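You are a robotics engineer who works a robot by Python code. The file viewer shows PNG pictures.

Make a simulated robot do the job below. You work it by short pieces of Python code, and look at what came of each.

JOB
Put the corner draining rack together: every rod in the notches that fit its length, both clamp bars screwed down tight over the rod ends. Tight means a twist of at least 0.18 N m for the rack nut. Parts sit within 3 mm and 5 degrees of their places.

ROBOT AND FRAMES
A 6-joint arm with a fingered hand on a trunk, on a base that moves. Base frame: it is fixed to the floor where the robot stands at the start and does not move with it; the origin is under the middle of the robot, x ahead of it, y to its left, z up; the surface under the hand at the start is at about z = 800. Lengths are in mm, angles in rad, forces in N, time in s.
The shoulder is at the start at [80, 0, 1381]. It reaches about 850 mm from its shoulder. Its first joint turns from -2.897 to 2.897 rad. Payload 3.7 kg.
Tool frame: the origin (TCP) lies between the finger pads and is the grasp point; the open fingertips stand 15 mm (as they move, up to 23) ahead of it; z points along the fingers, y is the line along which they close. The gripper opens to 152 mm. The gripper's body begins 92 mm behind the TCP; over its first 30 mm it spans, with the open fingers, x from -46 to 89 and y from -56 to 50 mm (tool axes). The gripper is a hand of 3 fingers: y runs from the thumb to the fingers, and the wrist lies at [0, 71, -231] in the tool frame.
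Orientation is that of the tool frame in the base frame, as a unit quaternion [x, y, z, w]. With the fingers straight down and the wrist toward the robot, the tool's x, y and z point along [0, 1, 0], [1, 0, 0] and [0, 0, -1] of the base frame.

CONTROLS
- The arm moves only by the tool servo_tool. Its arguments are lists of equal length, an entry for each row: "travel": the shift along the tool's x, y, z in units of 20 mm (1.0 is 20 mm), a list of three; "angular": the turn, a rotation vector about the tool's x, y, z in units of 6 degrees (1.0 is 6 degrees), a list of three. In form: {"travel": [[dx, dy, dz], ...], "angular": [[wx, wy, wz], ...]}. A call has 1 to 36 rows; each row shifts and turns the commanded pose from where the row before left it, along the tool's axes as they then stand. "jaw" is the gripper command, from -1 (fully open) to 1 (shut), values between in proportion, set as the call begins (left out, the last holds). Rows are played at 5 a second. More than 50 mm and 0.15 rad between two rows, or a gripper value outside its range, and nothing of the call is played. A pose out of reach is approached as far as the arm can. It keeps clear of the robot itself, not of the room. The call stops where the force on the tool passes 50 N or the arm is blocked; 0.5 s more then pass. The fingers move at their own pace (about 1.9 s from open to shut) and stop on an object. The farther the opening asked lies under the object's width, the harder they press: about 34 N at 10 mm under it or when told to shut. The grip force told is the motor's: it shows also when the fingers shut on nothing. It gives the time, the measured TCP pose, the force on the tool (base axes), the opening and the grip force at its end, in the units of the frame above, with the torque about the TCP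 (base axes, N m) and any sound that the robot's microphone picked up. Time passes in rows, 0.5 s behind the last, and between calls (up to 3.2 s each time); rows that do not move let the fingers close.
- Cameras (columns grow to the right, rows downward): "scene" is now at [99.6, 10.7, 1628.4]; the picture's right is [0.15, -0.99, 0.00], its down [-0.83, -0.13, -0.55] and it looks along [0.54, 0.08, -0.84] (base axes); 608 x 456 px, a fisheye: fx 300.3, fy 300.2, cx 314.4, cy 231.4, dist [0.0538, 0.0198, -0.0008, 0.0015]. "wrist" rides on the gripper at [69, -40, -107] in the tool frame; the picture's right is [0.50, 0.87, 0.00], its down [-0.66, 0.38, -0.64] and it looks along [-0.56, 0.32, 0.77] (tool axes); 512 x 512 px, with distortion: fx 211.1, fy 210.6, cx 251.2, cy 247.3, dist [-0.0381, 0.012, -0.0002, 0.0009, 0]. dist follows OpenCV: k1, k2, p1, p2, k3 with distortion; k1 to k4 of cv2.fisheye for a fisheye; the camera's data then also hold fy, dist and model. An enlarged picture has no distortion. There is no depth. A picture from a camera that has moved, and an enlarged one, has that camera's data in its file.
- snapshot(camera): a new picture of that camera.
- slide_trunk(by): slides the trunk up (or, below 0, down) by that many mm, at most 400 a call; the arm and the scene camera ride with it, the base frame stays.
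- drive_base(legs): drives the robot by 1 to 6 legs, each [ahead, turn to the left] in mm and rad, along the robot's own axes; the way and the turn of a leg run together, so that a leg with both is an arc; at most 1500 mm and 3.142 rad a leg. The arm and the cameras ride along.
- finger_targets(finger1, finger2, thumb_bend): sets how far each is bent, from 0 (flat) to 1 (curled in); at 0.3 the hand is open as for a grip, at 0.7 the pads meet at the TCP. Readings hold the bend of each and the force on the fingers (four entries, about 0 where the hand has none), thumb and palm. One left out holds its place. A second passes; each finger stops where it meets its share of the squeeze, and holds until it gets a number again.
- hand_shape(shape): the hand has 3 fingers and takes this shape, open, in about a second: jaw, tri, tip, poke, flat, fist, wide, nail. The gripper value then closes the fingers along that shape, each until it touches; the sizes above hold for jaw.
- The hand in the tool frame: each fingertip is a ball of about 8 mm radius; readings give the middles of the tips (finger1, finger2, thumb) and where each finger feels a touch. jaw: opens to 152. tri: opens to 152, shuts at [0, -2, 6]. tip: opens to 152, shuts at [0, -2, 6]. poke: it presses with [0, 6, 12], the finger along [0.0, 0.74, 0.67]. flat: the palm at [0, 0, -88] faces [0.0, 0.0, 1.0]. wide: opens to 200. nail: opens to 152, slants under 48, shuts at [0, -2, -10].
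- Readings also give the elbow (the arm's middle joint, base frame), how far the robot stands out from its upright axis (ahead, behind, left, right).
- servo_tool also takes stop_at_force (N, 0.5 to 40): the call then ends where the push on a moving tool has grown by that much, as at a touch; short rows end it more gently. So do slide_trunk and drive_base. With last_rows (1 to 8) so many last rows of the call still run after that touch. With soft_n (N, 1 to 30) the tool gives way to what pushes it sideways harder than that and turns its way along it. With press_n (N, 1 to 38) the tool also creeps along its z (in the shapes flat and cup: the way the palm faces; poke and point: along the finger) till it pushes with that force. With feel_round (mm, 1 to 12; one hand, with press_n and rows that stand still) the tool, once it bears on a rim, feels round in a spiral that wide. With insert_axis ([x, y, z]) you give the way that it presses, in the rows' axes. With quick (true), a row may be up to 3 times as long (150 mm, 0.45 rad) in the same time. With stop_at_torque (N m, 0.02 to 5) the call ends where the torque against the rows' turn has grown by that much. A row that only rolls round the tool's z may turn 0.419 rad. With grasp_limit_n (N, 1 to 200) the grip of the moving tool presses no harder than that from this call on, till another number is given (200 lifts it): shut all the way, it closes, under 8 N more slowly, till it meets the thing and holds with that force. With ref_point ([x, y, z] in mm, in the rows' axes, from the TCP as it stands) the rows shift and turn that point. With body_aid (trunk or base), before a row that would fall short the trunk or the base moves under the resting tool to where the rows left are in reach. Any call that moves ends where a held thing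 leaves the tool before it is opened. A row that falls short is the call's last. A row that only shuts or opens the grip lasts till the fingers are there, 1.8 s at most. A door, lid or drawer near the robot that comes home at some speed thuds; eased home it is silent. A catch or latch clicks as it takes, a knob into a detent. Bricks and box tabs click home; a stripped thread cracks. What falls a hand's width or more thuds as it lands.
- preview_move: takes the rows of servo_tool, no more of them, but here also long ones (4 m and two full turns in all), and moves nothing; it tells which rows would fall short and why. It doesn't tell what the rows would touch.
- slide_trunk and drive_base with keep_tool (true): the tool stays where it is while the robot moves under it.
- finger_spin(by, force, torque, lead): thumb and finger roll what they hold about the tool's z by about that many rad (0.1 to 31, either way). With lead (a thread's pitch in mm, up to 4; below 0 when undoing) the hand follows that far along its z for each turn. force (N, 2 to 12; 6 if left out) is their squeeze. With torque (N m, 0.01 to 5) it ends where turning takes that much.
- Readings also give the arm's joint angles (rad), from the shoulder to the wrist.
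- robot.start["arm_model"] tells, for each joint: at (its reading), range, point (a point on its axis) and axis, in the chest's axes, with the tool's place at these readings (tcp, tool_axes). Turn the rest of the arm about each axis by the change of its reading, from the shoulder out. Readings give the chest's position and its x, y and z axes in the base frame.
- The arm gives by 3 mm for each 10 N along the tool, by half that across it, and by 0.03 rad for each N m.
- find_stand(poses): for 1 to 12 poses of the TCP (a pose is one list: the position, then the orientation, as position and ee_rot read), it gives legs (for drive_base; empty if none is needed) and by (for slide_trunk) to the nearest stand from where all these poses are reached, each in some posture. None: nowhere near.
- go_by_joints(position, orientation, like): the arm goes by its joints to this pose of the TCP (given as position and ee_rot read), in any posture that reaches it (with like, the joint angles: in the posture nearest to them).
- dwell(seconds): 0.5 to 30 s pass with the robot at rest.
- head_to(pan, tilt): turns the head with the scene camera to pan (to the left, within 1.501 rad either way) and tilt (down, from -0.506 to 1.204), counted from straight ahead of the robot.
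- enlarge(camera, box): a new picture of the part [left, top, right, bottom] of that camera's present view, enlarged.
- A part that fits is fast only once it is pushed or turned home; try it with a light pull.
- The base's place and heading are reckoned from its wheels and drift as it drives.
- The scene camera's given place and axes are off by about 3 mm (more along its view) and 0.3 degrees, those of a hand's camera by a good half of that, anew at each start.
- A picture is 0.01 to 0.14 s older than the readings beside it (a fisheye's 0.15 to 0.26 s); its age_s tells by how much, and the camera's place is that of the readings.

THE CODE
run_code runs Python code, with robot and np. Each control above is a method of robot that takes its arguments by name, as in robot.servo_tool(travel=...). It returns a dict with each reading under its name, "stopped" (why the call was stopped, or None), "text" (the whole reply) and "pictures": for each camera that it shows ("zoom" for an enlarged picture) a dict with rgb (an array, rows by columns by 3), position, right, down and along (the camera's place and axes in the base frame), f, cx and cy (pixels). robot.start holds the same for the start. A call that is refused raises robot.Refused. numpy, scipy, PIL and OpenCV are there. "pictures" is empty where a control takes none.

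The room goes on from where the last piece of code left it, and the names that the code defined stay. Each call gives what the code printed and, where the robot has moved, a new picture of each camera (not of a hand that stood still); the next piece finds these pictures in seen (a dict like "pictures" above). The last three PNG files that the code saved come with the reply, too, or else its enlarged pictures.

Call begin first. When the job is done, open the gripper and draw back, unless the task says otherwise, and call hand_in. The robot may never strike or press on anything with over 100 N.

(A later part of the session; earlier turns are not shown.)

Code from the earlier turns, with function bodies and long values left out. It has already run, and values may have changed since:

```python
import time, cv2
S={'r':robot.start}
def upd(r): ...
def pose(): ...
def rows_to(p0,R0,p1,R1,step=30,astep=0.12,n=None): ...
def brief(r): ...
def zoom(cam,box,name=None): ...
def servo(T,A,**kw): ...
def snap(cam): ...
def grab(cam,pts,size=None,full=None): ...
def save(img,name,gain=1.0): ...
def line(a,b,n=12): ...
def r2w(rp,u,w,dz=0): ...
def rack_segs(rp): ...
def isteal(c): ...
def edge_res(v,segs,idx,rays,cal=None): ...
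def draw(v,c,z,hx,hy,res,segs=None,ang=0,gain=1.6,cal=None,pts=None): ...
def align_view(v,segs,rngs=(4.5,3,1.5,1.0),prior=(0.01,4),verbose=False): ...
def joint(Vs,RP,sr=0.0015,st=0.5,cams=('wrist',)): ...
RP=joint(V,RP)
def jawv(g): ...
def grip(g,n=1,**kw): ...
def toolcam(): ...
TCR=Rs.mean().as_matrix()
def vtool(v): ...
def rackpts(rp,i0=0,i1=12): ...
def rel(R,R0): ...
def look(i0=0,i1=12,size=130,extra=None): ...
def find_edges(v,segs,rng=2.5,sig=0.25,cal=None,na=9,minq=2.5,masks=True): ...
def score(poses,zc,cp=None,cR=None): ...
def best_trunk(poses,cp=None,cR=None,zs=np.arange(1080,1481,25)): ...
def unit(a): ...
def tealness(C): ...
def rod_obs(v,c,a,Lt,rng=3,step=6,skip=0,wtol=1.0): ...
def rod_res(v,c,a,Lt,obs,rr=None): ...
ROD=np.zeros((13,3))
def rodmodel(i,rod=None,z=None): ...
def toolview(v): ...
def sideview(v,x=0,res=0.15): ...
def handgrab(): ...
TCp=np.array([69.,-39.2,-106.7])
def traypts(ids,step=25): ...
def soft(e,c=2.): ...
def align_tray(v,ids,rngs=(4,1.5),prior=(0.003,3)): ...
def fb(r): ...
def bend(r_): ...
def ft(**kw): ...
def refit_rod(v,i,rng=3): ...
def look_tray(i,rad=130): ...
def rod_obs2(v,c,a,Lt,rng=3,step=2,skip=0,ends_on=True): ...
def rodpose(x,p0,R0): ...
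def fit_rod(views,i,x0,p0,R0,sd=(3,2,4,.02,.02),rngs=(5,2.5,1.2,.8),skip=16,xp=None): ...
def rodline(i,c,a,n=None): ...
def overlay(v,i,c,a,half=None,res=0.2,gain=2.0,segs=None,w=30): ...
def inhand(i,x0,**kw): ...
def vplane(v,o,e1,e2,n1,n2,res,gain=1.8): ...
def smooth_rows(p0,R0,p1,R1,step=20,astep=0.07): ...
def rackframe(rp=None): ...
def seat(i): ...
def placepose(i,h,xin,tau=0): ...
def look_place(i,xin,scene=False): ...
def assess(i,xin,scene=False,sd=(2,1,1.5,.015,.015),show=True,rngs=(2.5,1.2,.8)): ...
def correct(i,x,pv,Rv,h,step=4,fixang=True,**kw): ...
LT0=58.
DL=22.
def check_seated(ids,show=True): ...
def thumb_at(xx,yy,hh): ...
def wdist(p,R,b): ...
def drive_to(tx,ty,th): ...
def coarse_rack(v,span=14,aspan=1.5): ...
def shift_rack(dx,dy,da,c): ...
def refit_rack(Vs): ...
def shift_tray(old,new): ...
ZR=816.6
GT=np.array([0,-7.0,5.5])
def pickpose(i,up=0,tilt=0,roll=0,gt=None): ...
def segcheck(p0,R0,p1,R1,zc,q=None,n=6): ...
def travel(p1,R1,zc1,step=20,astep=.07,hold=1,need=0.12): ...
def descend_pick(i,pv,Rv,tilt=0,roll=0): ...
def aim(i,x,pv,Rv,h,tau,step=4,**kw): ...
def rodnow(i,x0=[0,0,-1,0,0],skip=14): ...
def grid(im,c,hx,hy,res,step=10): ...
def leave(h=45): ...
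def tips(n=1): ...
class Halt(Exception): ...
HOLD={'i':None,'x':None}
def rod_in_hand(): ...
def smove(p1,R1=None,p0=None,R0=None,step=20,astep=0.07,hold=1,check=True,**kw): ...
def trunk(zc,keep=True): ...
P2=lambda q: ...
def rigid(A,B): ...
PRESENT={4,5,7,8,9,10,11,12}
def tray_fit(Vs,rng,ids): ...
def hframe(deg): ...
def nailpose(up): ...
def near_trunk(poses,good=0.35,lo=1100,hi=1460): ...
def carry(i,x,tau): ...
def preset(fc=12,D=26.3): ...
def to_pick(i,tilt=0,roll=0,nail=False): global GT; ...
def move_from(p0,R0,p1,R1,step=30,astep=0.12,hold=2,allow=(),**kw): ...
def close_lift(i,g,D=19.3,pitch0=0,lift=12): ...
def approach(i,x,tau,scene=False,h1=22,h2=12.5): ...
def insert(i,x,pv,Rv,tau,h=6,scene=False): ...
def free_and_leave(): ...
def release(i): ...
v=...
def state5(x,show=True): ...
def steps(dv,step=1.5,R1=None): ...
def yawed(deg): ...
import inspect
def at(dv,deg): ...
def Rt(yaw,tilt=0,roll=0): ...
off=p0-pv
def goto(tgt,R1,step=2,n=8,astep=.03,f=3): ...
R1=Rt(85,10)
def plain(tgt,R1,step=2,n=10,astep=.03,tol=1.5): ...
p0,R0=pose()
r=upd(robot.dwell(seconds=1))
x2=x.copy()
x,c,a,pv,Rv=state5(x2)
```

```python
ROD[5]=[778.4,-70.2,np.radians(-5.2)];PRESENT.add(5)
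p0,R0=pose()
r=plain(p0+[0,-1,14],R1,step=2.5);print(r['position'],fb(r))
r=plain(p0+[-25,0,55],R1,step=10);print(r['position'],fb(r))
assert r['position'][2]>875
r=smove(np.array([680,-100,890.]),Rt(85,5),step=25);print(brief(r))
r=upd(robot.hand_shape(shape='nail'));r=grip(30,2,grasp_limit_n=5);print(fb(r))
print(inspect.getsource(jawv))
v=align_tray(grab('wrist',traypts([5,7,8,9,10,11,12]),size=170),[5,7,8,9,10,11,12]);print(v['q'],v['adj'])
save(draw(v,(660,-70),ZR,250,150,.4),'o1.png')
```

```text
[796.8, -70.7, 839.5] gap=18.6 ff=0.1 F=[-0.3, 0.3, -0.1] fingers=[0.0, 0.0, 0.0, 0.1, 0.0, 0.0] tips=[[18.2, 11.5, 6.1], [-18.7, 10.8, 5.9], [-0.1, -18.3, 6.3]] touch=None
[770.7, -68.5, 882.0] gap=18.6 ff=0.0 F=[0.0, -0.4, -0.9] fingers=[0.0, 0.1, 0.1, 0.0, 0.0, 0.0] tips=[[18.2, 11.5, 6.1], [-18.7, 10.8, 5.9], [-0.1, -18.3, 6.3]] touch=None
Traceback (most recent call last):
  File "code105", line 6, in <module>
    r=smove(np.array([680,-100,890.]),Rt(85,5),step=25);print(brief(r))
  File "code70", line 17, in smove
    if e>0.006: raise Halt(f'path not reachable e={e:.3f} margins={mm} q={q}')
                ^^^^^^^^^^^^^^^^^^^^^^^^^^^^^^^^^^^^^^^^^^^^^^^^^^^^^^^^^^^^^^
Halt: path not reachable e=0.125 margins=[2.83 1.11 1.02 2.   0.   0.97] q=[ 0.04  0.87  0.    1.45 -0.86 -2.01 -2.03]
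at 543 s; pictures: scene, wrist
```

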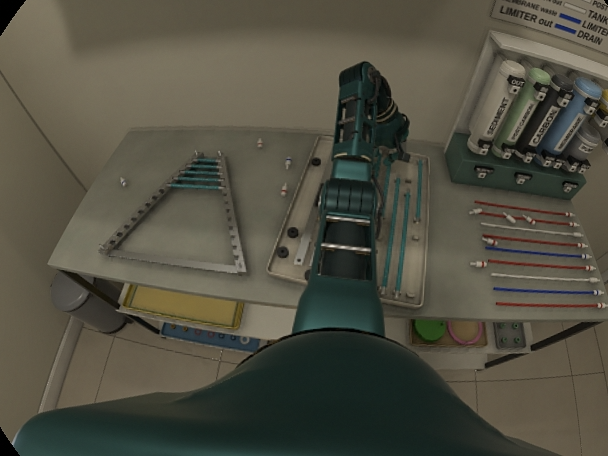

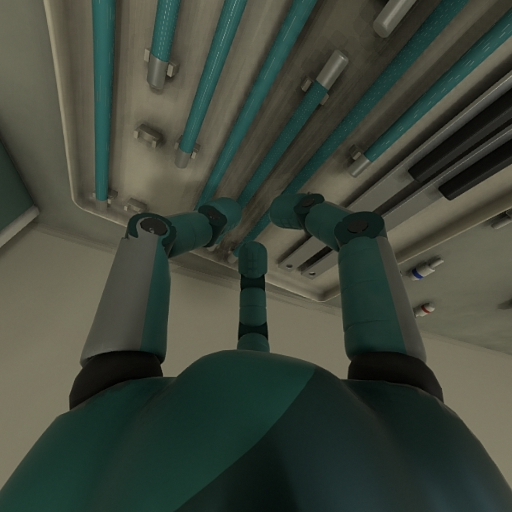

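```python
p=np.array([590,-140,892.]);R=Rt(85,0)
zc,s=near_trunk([(p,R),(p-[0,0,80],R)],good=.25);print(zc,s)
r=travel(p,R,zc,step=30);print(brief(r))
r=upd(robot.hand_shape(shape='nail'));r=grip(30,2,grasp_limit_n=5);print(fb(r))
ids=[5,7,8,9,10,11,12]
v=align_tray(grab('wrist',traypts(ids),size=170),ids);print(v['q'],v['adj'])
save(draw(v,(640,-70),ZR,240,170,.4),'o1.png')
```

```text
1400.0 0.3042244912683105
t=551.4 pos=[588.4, -138.5, 892.2] q=[0.043, 0.999, 0.002, 0.001] F=[0.6, 0.1, -0.2] T=[-0.01, -0.02, 0.01] gap=18.6 ff=0.1 stop=None
gap=30.0 ff=0.1 F=[-0.15, 0.05, 0.0] fingers=[0.0, 0.0, 0.0, 0.0, 0.0, 0.0] tips=[[19.8, 11.3, -9.5], [-20.0, 10.4, -10.7], [-1.0, -23.3, -9.9]] touch=None
(184, 0.04, [-0.1, -0.1, 0.1, 0.1]) [ 0.    0.    0.   -0.63  0.05  0.51]
at 555 s; pictures: scene, wrist, o1.png
```

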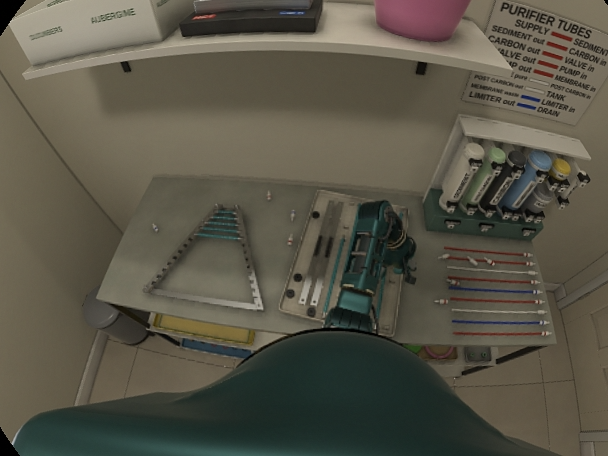

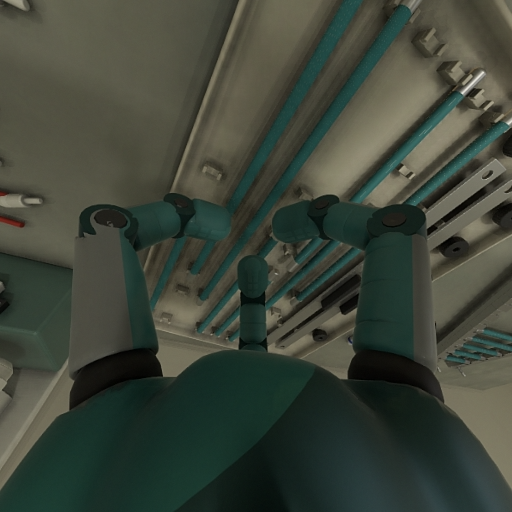

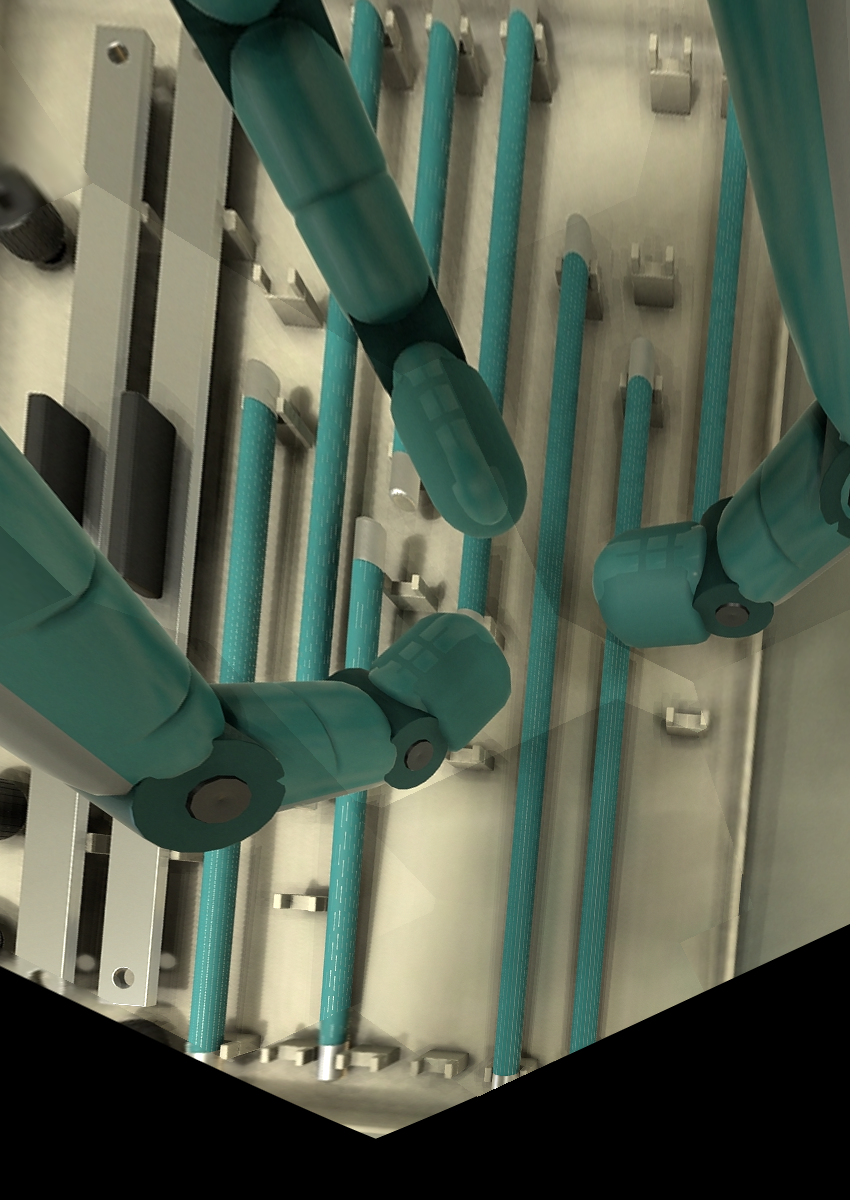

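```python
def rfit(i,v,c,a,sd=(3,2,2,.02,.02),rngs=(4,2.5,1.2,.8)):
    F=np.column_stack([a,unit(np.cross([0,0,1],a)),np.cross(a,unit(np.cross([0,0,1],a)))])
    x,sdv,info=fit_rod([v],i,np.zeros(5),c,F,sd=sd,rngs=rngs,skip=0);return (*rodpose(x,c,F),info)
def n_above(i,dx,roll,tilt=0,g=28,gy=-4,gz=-6):
    global GT
    GT=np.array([-dx,gy,gz]);grip(g,1,grasp_limit_n=5)
    return to_pick(i,tilt,roll,nail=True)
def n_down(i,pv,Rv,roll,tilt=0,f=2.5):
    p,R=pickpose(i,13,tilt,roll);move_from(pv,Rv,p,R,step=8,hold=2)
    v=look_tray(i);refit_rod(v,i,2);pv,Rv=vtool(v);p,R=pickpose(i,13,tilt,roll);print(v['q'],'err at +13',pv-p,rel(Rv,R))
    p,R=pickpose(i,0,tilt,roll);p1=p+[0,0,10];move_from(pv,Rv,p1,R,hold=0)
    r=move_from(p1,R,p,R,step=2.5,stop_at_force=f);print(fb(r))
    v=look_tray(i);pv,Rv=vtool(v);g=Rv.T@(rodmodel(i)[0]-pv);print(v['q'],'rod centre in tool',g,'wanted',GT)
    save(zoom('wrist',[130,110,380,330])['rgb'],'o2.png',2)
    return v,pv,Rv,g
v,pv,Rv=n_above(10,10,-14)
print(tips())
```

```text
trunk 1398.1 0.30573540595271265
(52, 0.1, [0.0, -0.0]) [ 0.77 -0.76  0.55] [ 0.03 -0.16  0.07]
[ 585.64 -143.7    -0.09] (102, 1) [ 585.8  -143.58   -0.09]
err [ 1.06 -0.64  1.47] [-0.08 -0.08  0.02]
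[[ 18.4  12.  -10.4]
 [-18.8  11.3  -9.9]
 [  0.2 -22.4  -9.9]]
at 558 s; pictures: scene, wrist, o3.png
```

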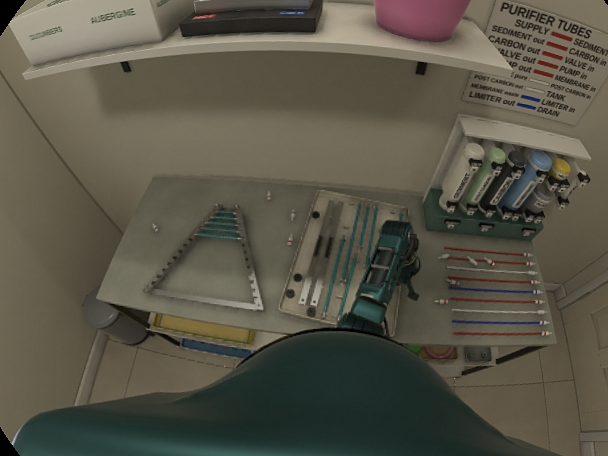

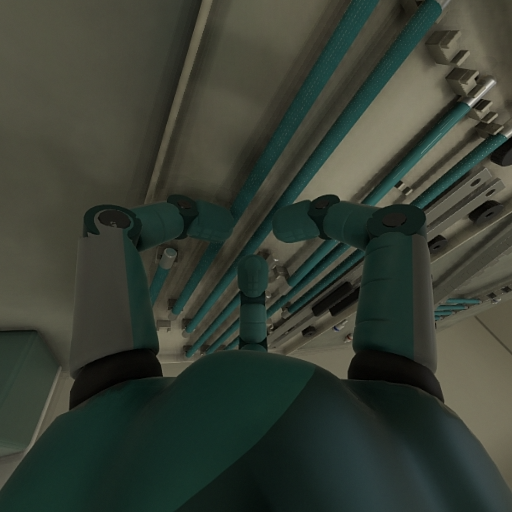

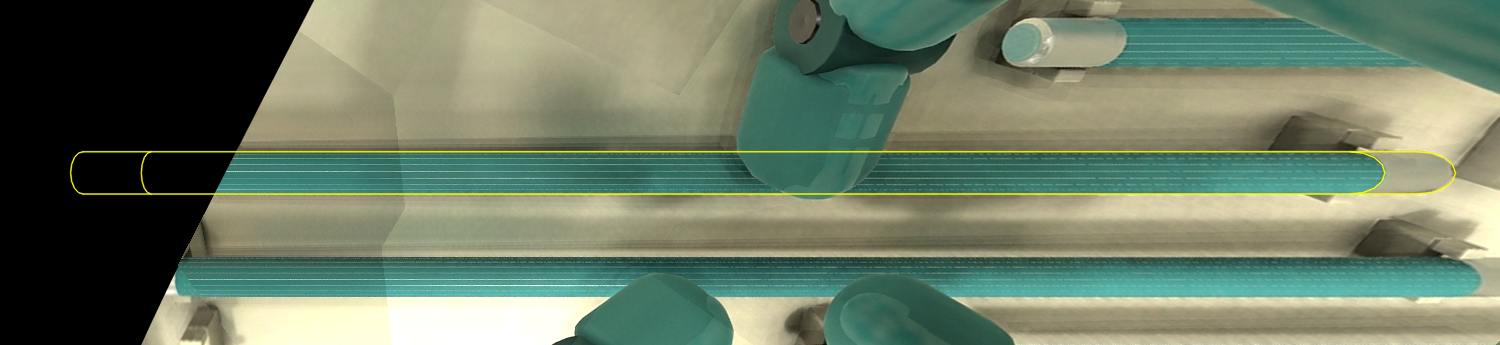

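```python
def tray_(px,py):
    K=np.array([[211.1,0,251.2],[0,210.6,247.3],[0,0,1]]);D=np.array([-0.0381,0.012,-0.0002,0.0009,0])
    u=cv2.undistortPoints(np.array([[[px,py]]],float),K,D)[0,0];return TCR@np.r_[u,1]
def onx(px,py,x0):
    d=tray_(px,py);return TCp+d*(x0-TCp[0])/d[0]
for q in [(185,204,9),(112,217,11),(232,225,0),(205,240,0),(200,198,0)]: print(q,onx(*q))
z=zoom('wrist',[70,150,270,290]);save(z['rgb'],'o1.png',2);print(z['rgb'].shape)
p,R=pickpose(10,0,0,-14)
for q in [(185,204,9),(112,217,11)]:
    w=p+R@(onx(*q)*[0,1,1]);print(w,w-rodmodel(10)[0])
```

```text
(185, 204, 9) [  9.   -42.37 -13.44]
(112, 217, 11) [ 11.   -62.16 -44.06]
(232, 225, 0) [  0.   -12.97   1.31]
(205, 240, 0) [  0.   -26.49 -22.29]
(200, 198, 0) [  0.   -36.46  14.18]
(512, 512, 3)
[ 572.45 -181.6   814.53] [-13.35 -38.01  -2.07]
[ 570.15 -208.11  839.46] [-15.65 -64.52  22.86]
at 558 s; pictures: o1.png
```

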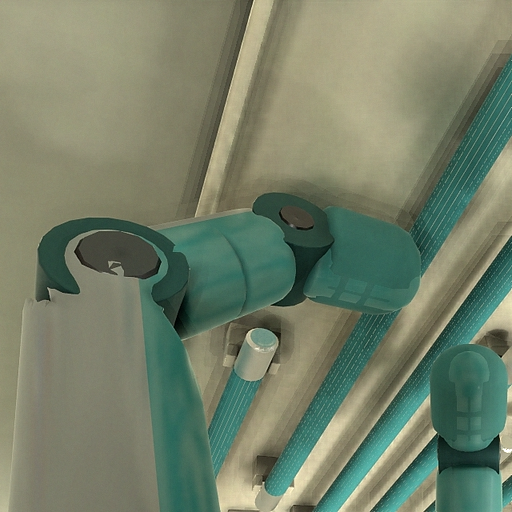

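```python
v,pv,Rv,g=n_down(10,pv,Rv,-13)
```

```text
(42, 0.05, [-0.0]) err at +13 [-1.55  0.46 -0.76] [ 0.25  0.26 -0.04]
STOP stopped in row 5: the force on the tool changed by as much as was aske [576.5, -136.4, 814.0]
gap=28.4 ff=0.1 F=[1.2, 0.9, 0.7] fingers=[0.1, 0.0, 0.0, 0.0, 0.9, 0.0] tips=[[18.4, 12.0, -10.4], [-18.8, 11.3, -9.9], [0.2, -22.4, -9.9]] touch=[None, None, [0.0, -58.0, -21.0]]
(52, 0.05, [0.0]) rod centre in tool [-10.09  -4.48  -2.69] wanted [-10  -4  -6]
at 561 s; pictures: scene, wrist, o2.png
```

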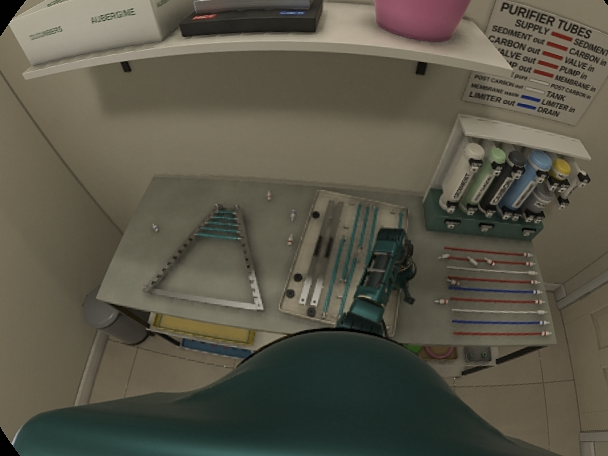

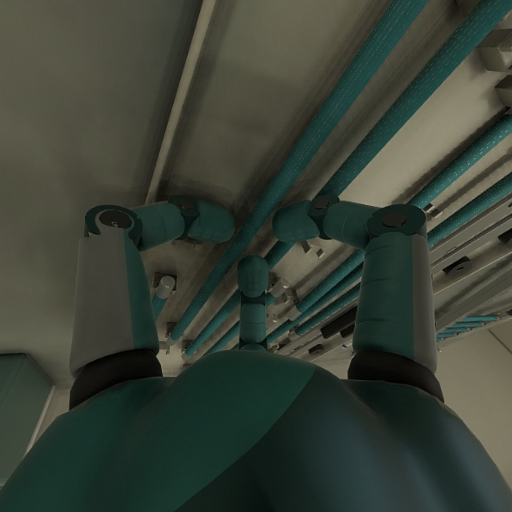

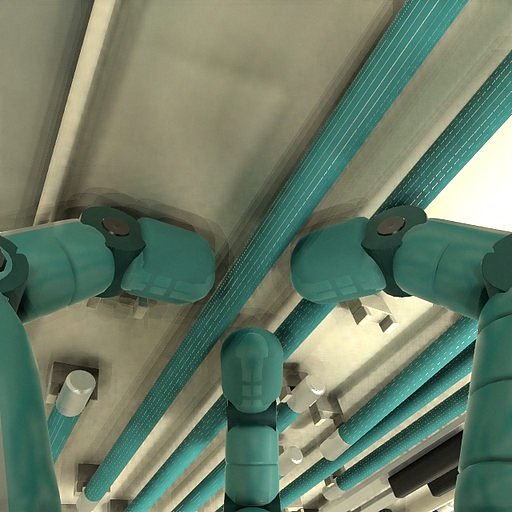

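```python
def n_close(i,press=2,lim=5,n=6,x0=None):
    r=servo([[0,0,0]]*n,[[0,0,0]]*n,jaw=1,grasp_limit_n=lim,**({'press_n':press} if press else {}));print(r['stopped'],r['position'],fb(r))
    x,sd,info,v=inhand(i,[GT[0],-6,-5,0,0] if x0 is None else x0,sd=(3,2,3,.04,.08),rngs=(6,4,2.5,1.2,.8));print('inhand',x[:3],np.degrees(x[3:]),info)
    save(zoom('wrist',[150,130,360,320])['rgb'],'o2.png',2);return x
x=n_close(10)
```

```text
None [579.2, -137.6, 814.3] gap=8.6 ff=4.8 F=[0.24, 1.31, 1.77] fingers=[6.3, 6.9, 0.1, 0.1, 6.1, 0.0] tips=[[8.5, 4.0, -10.8], [-7.1, 3.6, -9.5], [0.5, -17.8, -10.2]] touch=[[3.4, 1.9, -6.5], [-4.7, 1.2, -7.0], [0.9, -10.7, -8.3]]
inhand [-10.52  -5.88  -4.63] [-0.12 -0.79] [('w', 90, 85, [(-1, -0.0)])]
at 564 s; pictures: scene, wrist, o2.png
```

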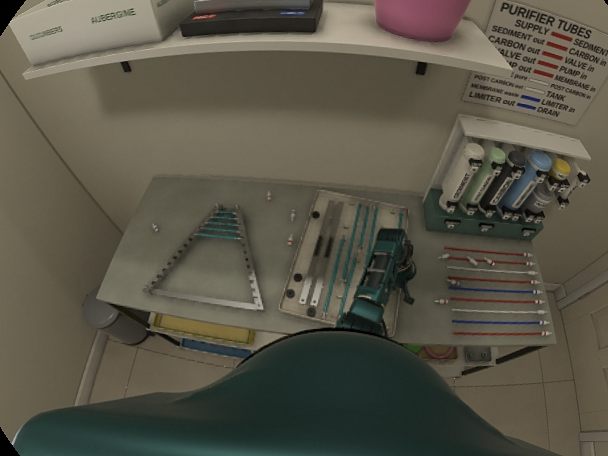

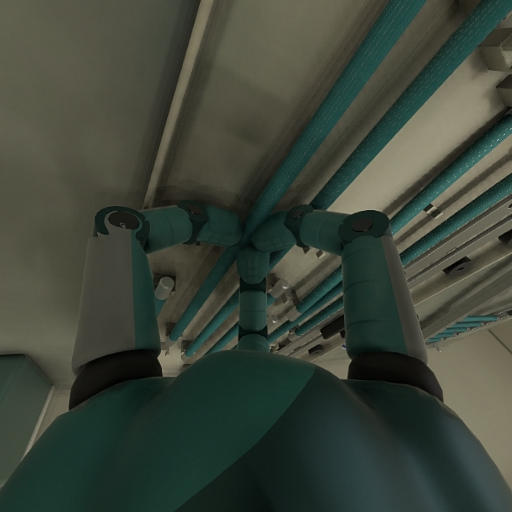

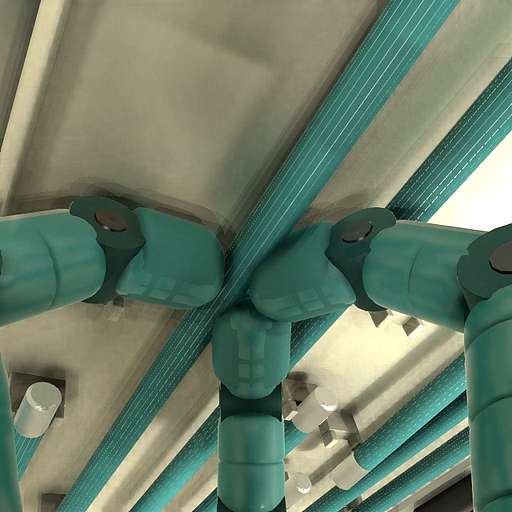

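```python
def n_lift(i,x,h=14,watch=2):
    p0,R0=pose();r=move_from(p0,R0,p0+[0,0,h],R0,step=3,hold=1);print(r['position'],fb(r))
    for k in range(watch):
        if k: r=upd(robot.dwell(seconds=3))
        x,sd,info,v=inhand(i,x,sd=(3,2,3,.04,.08),rngs=(6,4,2.5,1.2,.8));print(S['r']['clock'],'inhand',x[:3],np.degrees(x[3:]),info)
    print(fb(r));return x
x=n_lift(10,x,watch=3)
```

```text
[577.2, -136.9, 825.2] gap=8.7 ff=5.1 F=[0.7, 0.4, -1.2] fingers=[5.7, 6.8, 0.0, 0.1, 5.5, 0.1] tips=[[8.5, 4.0, -10.8], [-7.1, 3.6, -9.5], [0.5, -17.8, -10.2]] touch=[[2.8, 2.4, -5.9], [-2.5, 1.4, -4.6], [0.2, -11.9, -6.8]]
565.0 inhand [-9.38 -6.08 -3.63] [ 0.27 -0.43] [('w', 103, 99, [(-1, 0.0)])]
568.0 inhand [-8.95 -6.12 -3.73] [ 0.29 -0.41] [('w', 103, 102, [(-1, 0.0)])]
571.0 inhand [-8.43 -6.16 -3.84] [ 0.31 -0.36] [('w', 104, 100, [(-1, 0.0)])]
gap=8.7 ff=5.3 F=[0.1, -0.04, -0.51] fingers=[5.6, 6.8, 0.0, 0.0, 5.5, 0.0] tips=[[8.5, 4.0, -10.8], [-7.1, 3.6, -9.5], [0.5, -17.8, -10.2]] touch=[[3.0, 2.0, -6.3], [-3.3, 1.0, -4.4], [-0.1, -12.3, -7.8]]
at 571 s; pictures: scene, wrist, 1487_zoom.png, 1488_zoom.png, 1489_zoom.png
```

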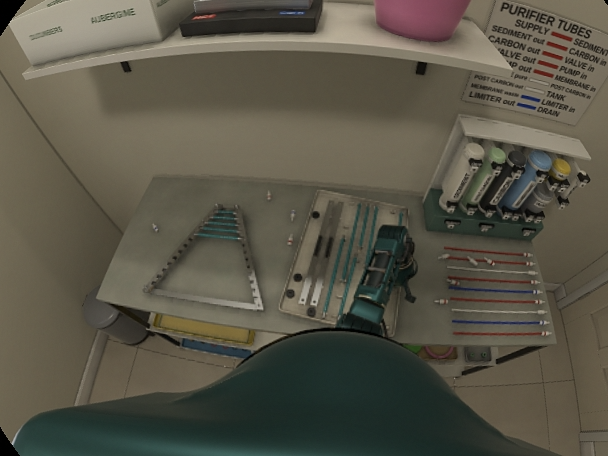

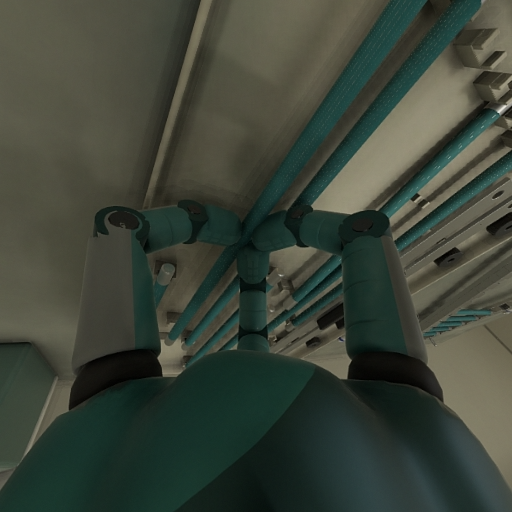

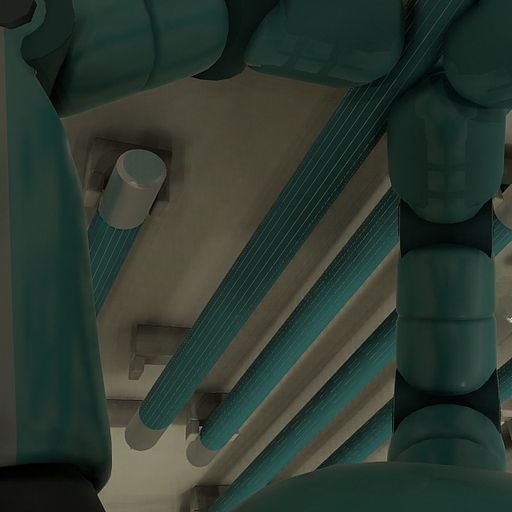

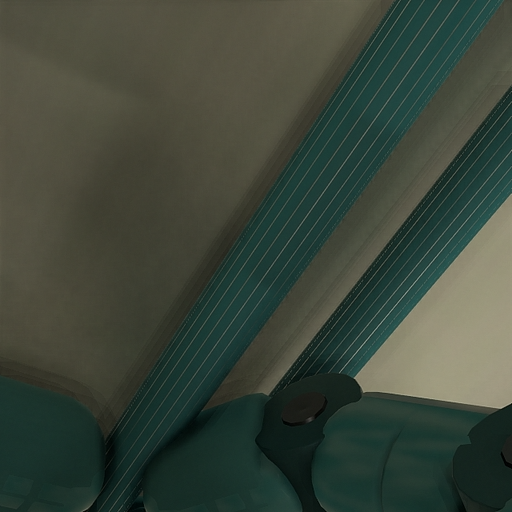

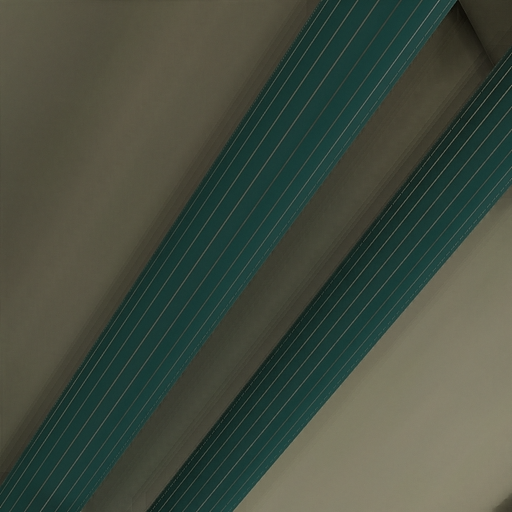

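```python
def rod_in_hand():
    i,x0=HOLD['i'],HOLD['x']
    x,sd,info,v=inhand(i,x0,sd=(3,2,3,.06,.1),rngs=(8,6,4,2.5,1.2,.8));print('   held?',x[:3],np.degrees(x[3:]),info)
    ok=info[0][2]>=20 and abs(x[0]-x0[0])<6 and -10<x[2]<5 and abs(x[4])<.25
    if ok: HOLD['x']=x
    return ok
x=carry(10,x,0)
x,pv,Rv,d,al,vs=assess(10,x,scene=True,sd=(3,2,3,.05,.05),rngs=(5,2.5,1.2,.8))
```

```text
up [576.7, -135.7, 888.4] gap=8.7 ff=4.9 F=[0.3, 0.4, -0.2] fingers=[5.7, 6.7, 0.0, 0.1, 5.5, 0.0] tips=[[8.5, 4.0, -10.8], [-7.1, 3.6, -9.5], [0.5, -17.8, -10.2]] touch=[[2.8, 2.4, -6.0], [-2.7, 0.7, -4.8], [-0.5, -12.3, -7.3]]
   held? [-7.46 -6.41 -4.54] [ 0.33 -0.49] [('w', 43, 43, [(-1, 0.0)])]
trunk 1398.1 0.42290531208513793
t=580.4 pos=[504.0, 396.1, 884.7] q=[0.728, -0.685, 0.001, 0.001] F=[0.2, 0.3, -0.2] T=[0.0, -0.01, -0.02] gap=9.1 ff=4.7 stop=None gap=9.1 ff=4.7 F=[0.2, 0.3, -0.2] fingers=[5.8, 6.1, 0.0, 0.1, 5.7, 0.0] tips=[[8.5, 4.0, -10.8], [-7.1, 3.6, -9.5], [0.5, -17.8, -10.2]] touch=[[4.7, 1.5, -5.0], [-2.6, 0.9, -3.7], [-0.3, -11.8, -7.1]]
inhand [-5.82 -6.98 -4.69] [ 0.83 -1.3 ] [2.12 0.23 0.7 ] [('w', 94, 94, [(-1, 0.0)])]
q [(16, 0.032), (75, 0.068)] inhand [-9.35 -6.64 -3.42] [ 0.77 -1.47] sd [0.14 0.04 0.09] [('w', 94, 94, [(-1, 0.0)]), ('s', 53, 51, [(1, -0.01)])]
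  rod vs seat: along -8.46 toward robot -6.41 height 67.12 | right end: near -4.55 h 71.14 | left end: near -8.27 h 63.09
at 580 s; pictures: scene, wrist, o3.png, o1.png
```

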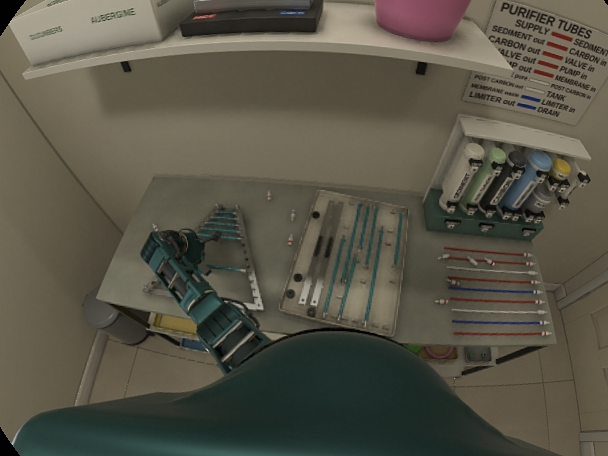

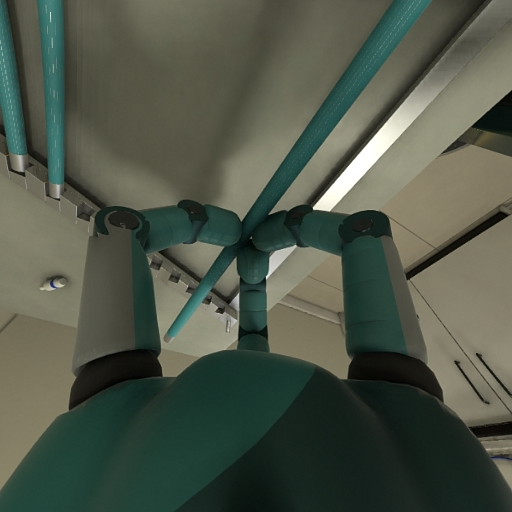

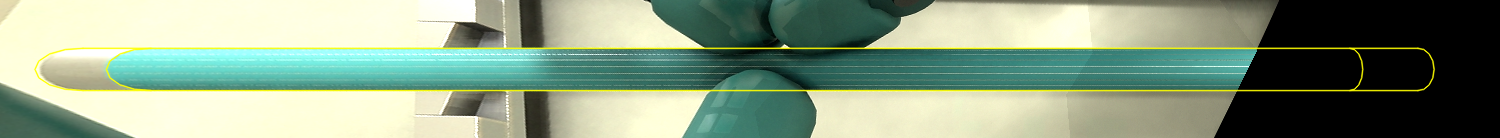

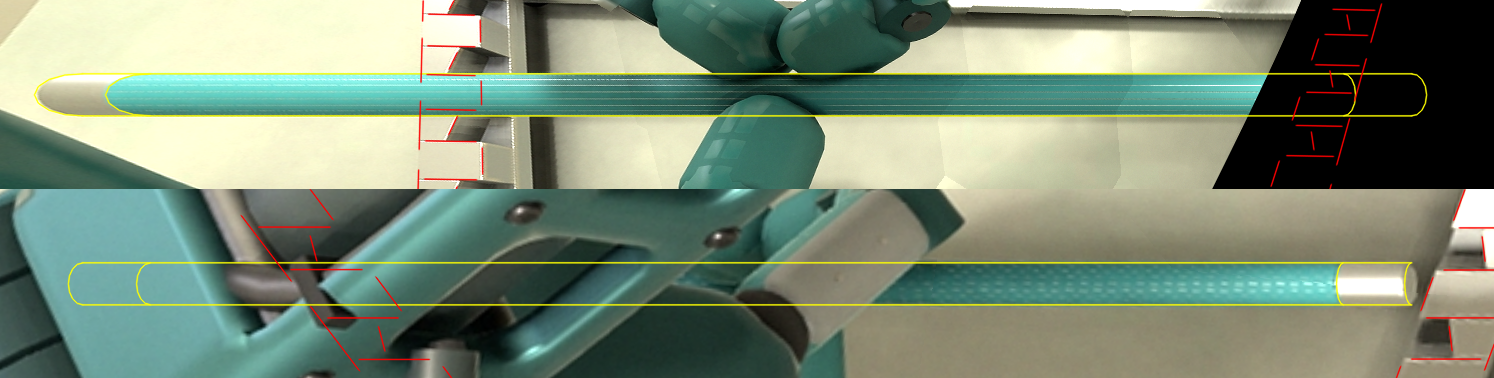

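```python
HOLD['x']=x
x,pv,Rv,d,al,vs=approach(10,x,0,scene=True)
```

```text
q [(11, 0.04), (83, 0.072)] inhand [-9.2  -6.62 -3.35] [ 0.82 -1.6 ] sd [0.13 0.04 0.08] [('w', 94, 94, [(-1, 0.01)]), ('s', 53, 51, [(1, -0.01)])]
  rod vs seat: along -1.13 toward robot -0.68 height 20.64 | right end: near 0.20 h 21.87 | left end: near -1.56 h 19.41
q [(12, 0.058), (86, 0.076)] inhand [-9.69 -7.03 -2.17] [ 0.65 -1.91] sd [0.13 0.04 0.09] [('w', 99, 99, [(-1, 0.02)]), ('s', 52, 50, [(1, -0.02)])]
  rod vs seat: along -0.35 toward robot -0.11 height 11.87 | right end: near -1.11 h 12.68 | left end: near 0.88 h 11.05
at 584 s; pictures: scene, wrist, o1.png
```

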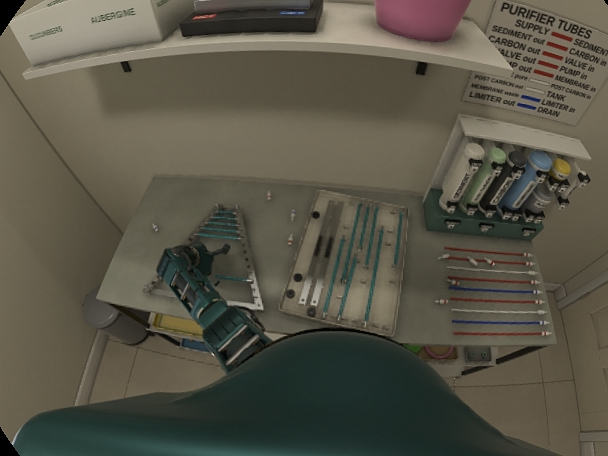

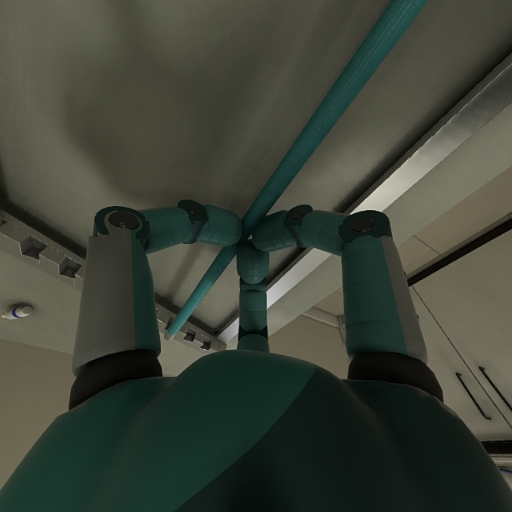

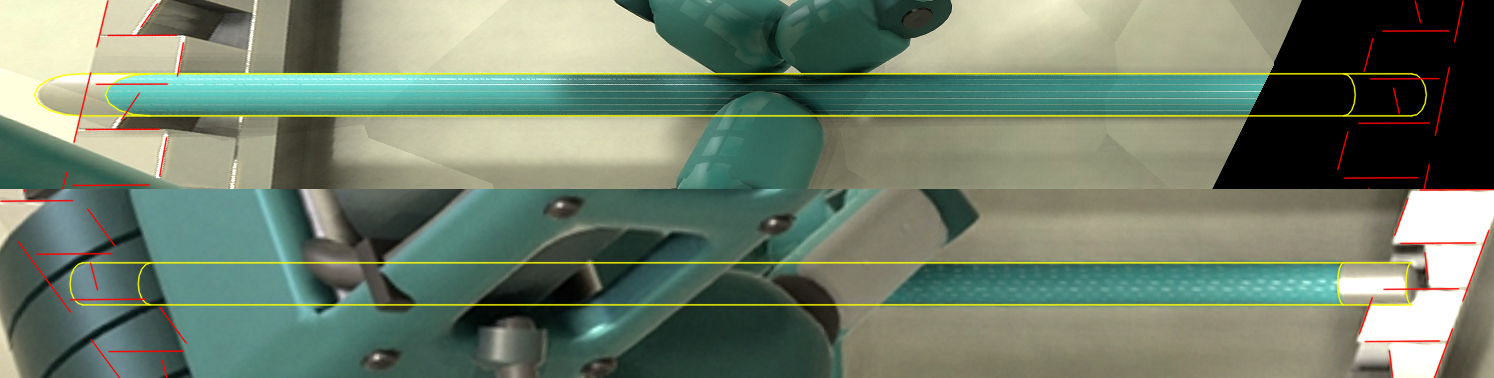

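```python
ok,x,pv,Rv,d,al=insert(10,x,pv,Rv,0,h=5,scene=True);print(ok)
if ok:
    ok,x,pv,Rv,d,al=insert(10,x,pv,Rv,0,h=1,scene=True);print(ok)
```

```text
gap=8.8 ff=4.6 F=[0.24, 0.09, -0.6] fingers=[5.1, 6.7, 0.1, 0.0, 6.8, 0.1] tips=[[8.5, 4.0, -10.8], [-7.1, 3.6, -9.5], [0.5, -17.8, -10.2]] touch=[[3.0, 1.0, -4.0], [-3.2, -0.3, -4.4], [-0.5, -12.6, -5.5]]
q [(10, 0.049), (89, 0.073)] inhand [-8.55 -7.15 -2.6 ] [ 0.74 -2.17] sd [0.13 0.04 0.09] [('w', 91, 91, [(-1, 0.01)]), ('s', 53, 50, [(1, -0.01)])]
  rod vs seat: along 1.01 toward robot 0.84 height 5.16 | right end: near 0.98 h 5.47 | left end: near 0.70 h 4.84
True
gap=8.8 ff=4.8 F=[-0.31, -0.03, -0.27] fingers=[5.0, 6.8, 0.0, 0.1, 6.6, 0.1] tips=[[8.5, 4.0, -10.8], [-7.1, 3.6, -9.5], [0.5, -17.8, -10.2]] touch=[[3.2, 0.9, -3.7], [-2.8, 0.2, -4.1], [-0.9, -11.8, -5.9]]
q [(10, 0.059), (87, 0.063)] inhand [-5.93 -8.03 -5.48] [ 0.54 -2.95] sd [1.13 0.07 0.27] [('w', 89, 86, [(-1, 0.01)]), ('s', 45, 21, [])]
  rod vs seat: along -5.30 toward robot -0.03 height 0.16 | right end: near -0.70 h 2.14 | left end: near 0.63 h -1.82
False
at 587 s; pictures: scene, wrist, o1.png
```

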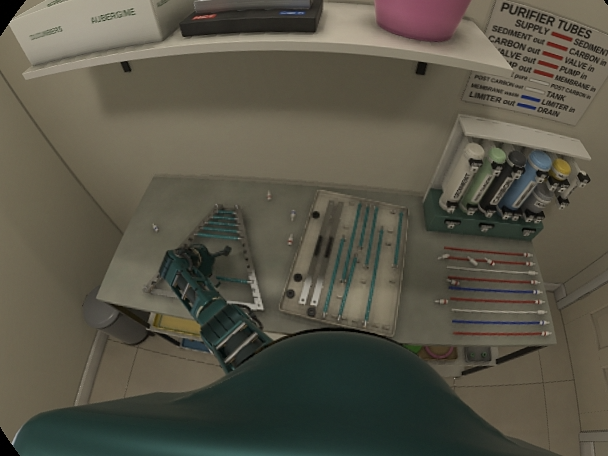

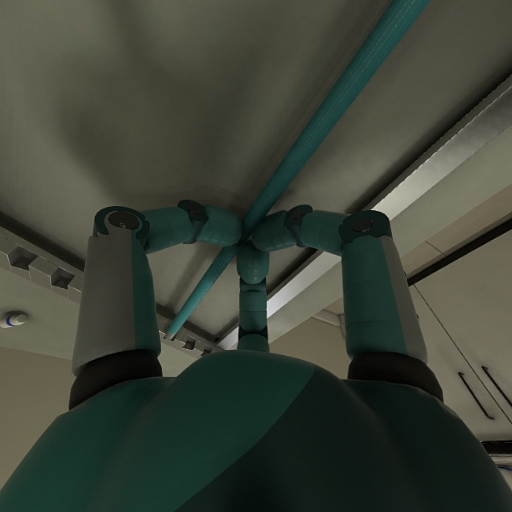

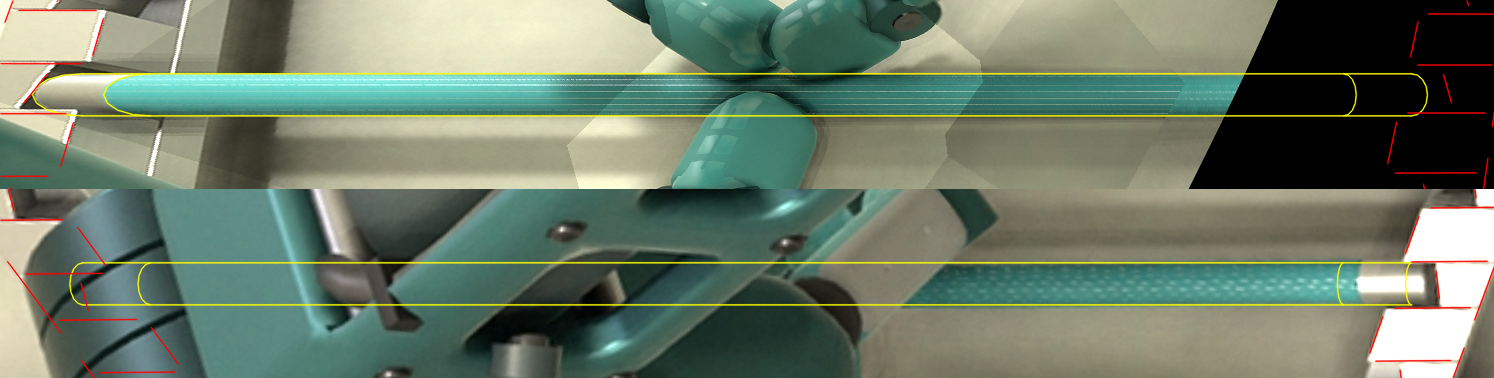

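```python
def n_release(i,g=27,h=45):
    HOLD['i']=None
    r=grip(g,3);print('open',fb(r))
    p0,R0=pose();r=move_from(p0,R0,p0+[0,0,12],R0,step=2.5,hold=0,stop_at_force=3);print('up',r['position'],fb(r))
    if r['stopped'] and 'changed by' in r['stopped']: raise Halt('touch on the way up')
    return smove(p0+[0,0,h],R0,step=12,hold=1)
def seatcheck(ids,cams=('scene','wrist'),show=True):
    segs,_=rack_segs(RP);F=rackframe();vs=[]
    for cam in cams:
        pts=np.r_[rackpts(RP),np.concatenate([rodline(i,seat(i),F[:,0]) for i in ids])]
        v=grab(cam,pts,size=100 if cam=='scene' else 130);e=align_view(v,segs,rngs=(4.5,3,1.5,1) if cam=='scene' else (3,1.5,.8),prior=(0.006,4) if cam=='scene' else (.002,1.5));vs.append(v)
        print(cam,len(e),np.median(np.abs(e)).round(3),v['adj'][3:],np.degrees(v['adj'][:3]))
    ims=[]
    for i in ids:
        x,sdv,info=fit_rod(vs,i,np.zeros(5),seat(i),F,sd=(2,.7,1.5,.006,.015),rngs=(2.5,1.2,.8),skip=0)
        hl=(LT0+DL*i+32)/2;print('rod',i,'offset',x[:3],'end heights',-x[2]-x[4]*hl,-x[2]+x[4]*hl,info)
        for v in vs: ims.append(overlay(v,i,seat(i),F[:,0],half=(LT0+DL*max(ids)+32)/2+15,res=max(.1,(LT0+DL*max(ids)+62)/1500),w=14,gain=1.6))
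    if show: save(np.vstack(ims),'o1.png')
    return vs
print(vs[0]['adj'],vs[1]['adj'])
r=n_release(10,h=60)
vs=seatcheck([10])
```

```text
[-0.    0.   -0.    0.37 -0.06 -0.18] [-0.   -0.    0.    2.2   2.78  0.31]
open gap=26.9 ff=0.0 F=[-0.14, -0.16, -0.34] fingers=[0.0, 0.0, 0.0, 0.1, 0.1, 0.0] tips=[[18.6, 11.4, -10.3], [-19.6, 10.2, -10.2], [-0.1, -22.2, -9.8]] touch=None
up [499.0, 387.3, 829.5] gap=26.9 ff=0.0 F=[0.2, 0.0, 0.2] fingers=[0.1, 0.0, 0.1, 0.0, 0.1, 0.0] tips=[[18.6, 11.4, -10.3], [-19.6, 10.2, -10.2], [-0.1, -22.2, -9.8]] touch=None
scene 78 0.062 [2.15 2.39 0.28] [ 0.   -0.17  0.2 ]
wrist 14 0.041 [-0.55  5.09 -2.17] [-0.    0.03 -0.  ]
rod 10 offset [-1.04 -0.16 -0.43] end heights -0.11914599197150377 0.9752922567371055 [('s', 56, 50, [(1, -0.0)]), ('w', 112, 110, [])]
at 591 s; pictures: scene, wrist, o1.png
```

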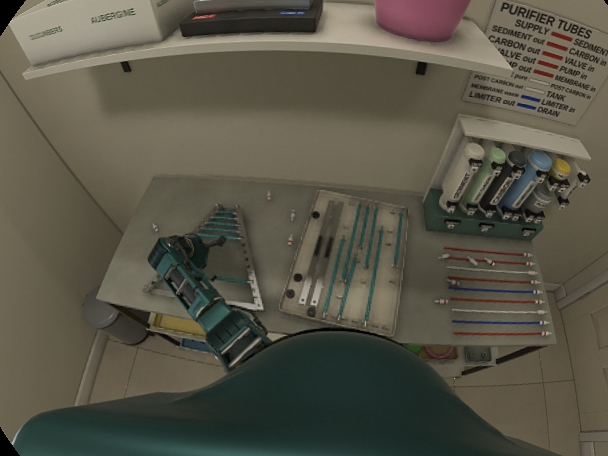

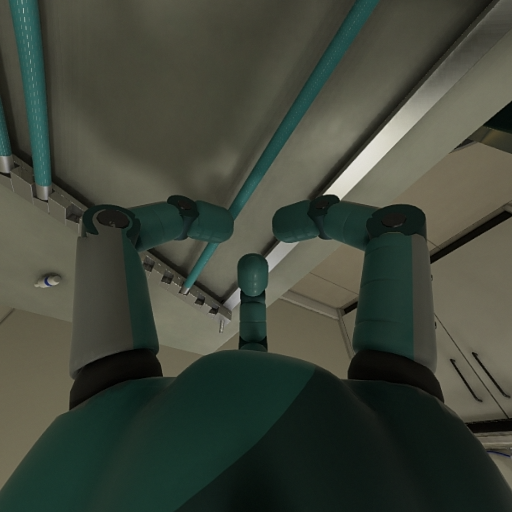

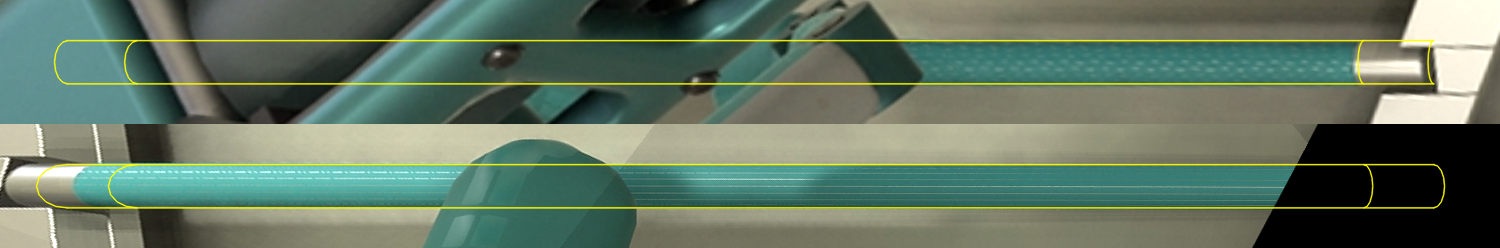

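```python
def look_place(i,xin,scene=False):
    p,R=pose();c,a=rodpose(np.array(xin,float),p,R);segs,_=rack_segs(RP)
    pts=np.r_[rackpts(RP,max(0,i-5),min(12,i+5)),rodline(i,c,a)]
    v=grab('wrist',pts,size=125);e=align_view(v,segs,rngs=(1.3,1.0,.8),prior=(0.002,1.0));v['q']=(len(e),float(np.median(np.abs(e)).round(3)),v['adj'][3:].round(1).tolist())
    vs=[v]
    if scene:
        w=grab('scene',np.r_[rackpts(RP),rodline(i,c,a)],size=100);e=align_view(w,segs,rngs=(4.5,3,1.5,1),prior=(0.006,4));w['q']=(len(e),float(np.median(np.abs(e)).round(3)),w['adj'][3:].round(1).tolist());vs.append(w)
    return vs
def seatcheck(ids,cams=('scene','wrist'),show=True):
    segs,_=rack_segs(RP);F=rackframe();vs=[]
    for cam in cams:
        pts=np.r_[rackpts(RP),np.concatenate([rodline(i,seat(i),F[:,0]) for i in ids])]
        v=grab(cam,pts,size=100 if cam=='scene' else 130);e=align_view(v,segs,rngs=(4.5,3,1.5,1) if cam=='scene' else (1.3,1,.8),prior=(0.006,4) if cam=='scene' else (.002,1.0));vs.append(v)
        print(cam,len(e),np.median(np.abs(e)).round(3),v['adj'][3:],np.degrees(v['adj'][:3]))
    ims=[]
    for i in ids:
        x,sdv,info=fit_rod(vs,i,np.zeros(5),seat(i),F,sd=(2,.7,1.5,.006,.015),rngs=(2.5,1.2,.8),skip=0)
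        hl=(LT0+DL*i+32)/2;print('rod',i,'offset',x[:3],'end heights',np.round([-x[2]-x[4]*hl,-x[2]+x[4]*hl],2),info)
        for v in vs: ims.append(overlay(v,i,seat(i),F[:,0],half=(LT0+DL*max(ids)+32)/2+15,res=max(.1,(LT0+DL*max(ids)+62)/1500),w=14,gain=1.6))
    if show: save(np.vstack(ims),'o1.png')
    return vs
vs=seatcheck([10])
```

```text
scene 78 0.062 [2.16 2.37 0.26] [ 0.   -0.17  0.2 ]
wrist 15 0.035 [-0.17 -0.61 -2.13] [-0.03  0.03 -0.  ]
rod 10 offset [-1.   -0.14 -0.31] end heights [-0.04  0.65] [('s', 56, 51, [(1, -0.01)]), ('w', 114, 112, [(-1, 0.0)])]
at 591 s; pictures: o1.png
```

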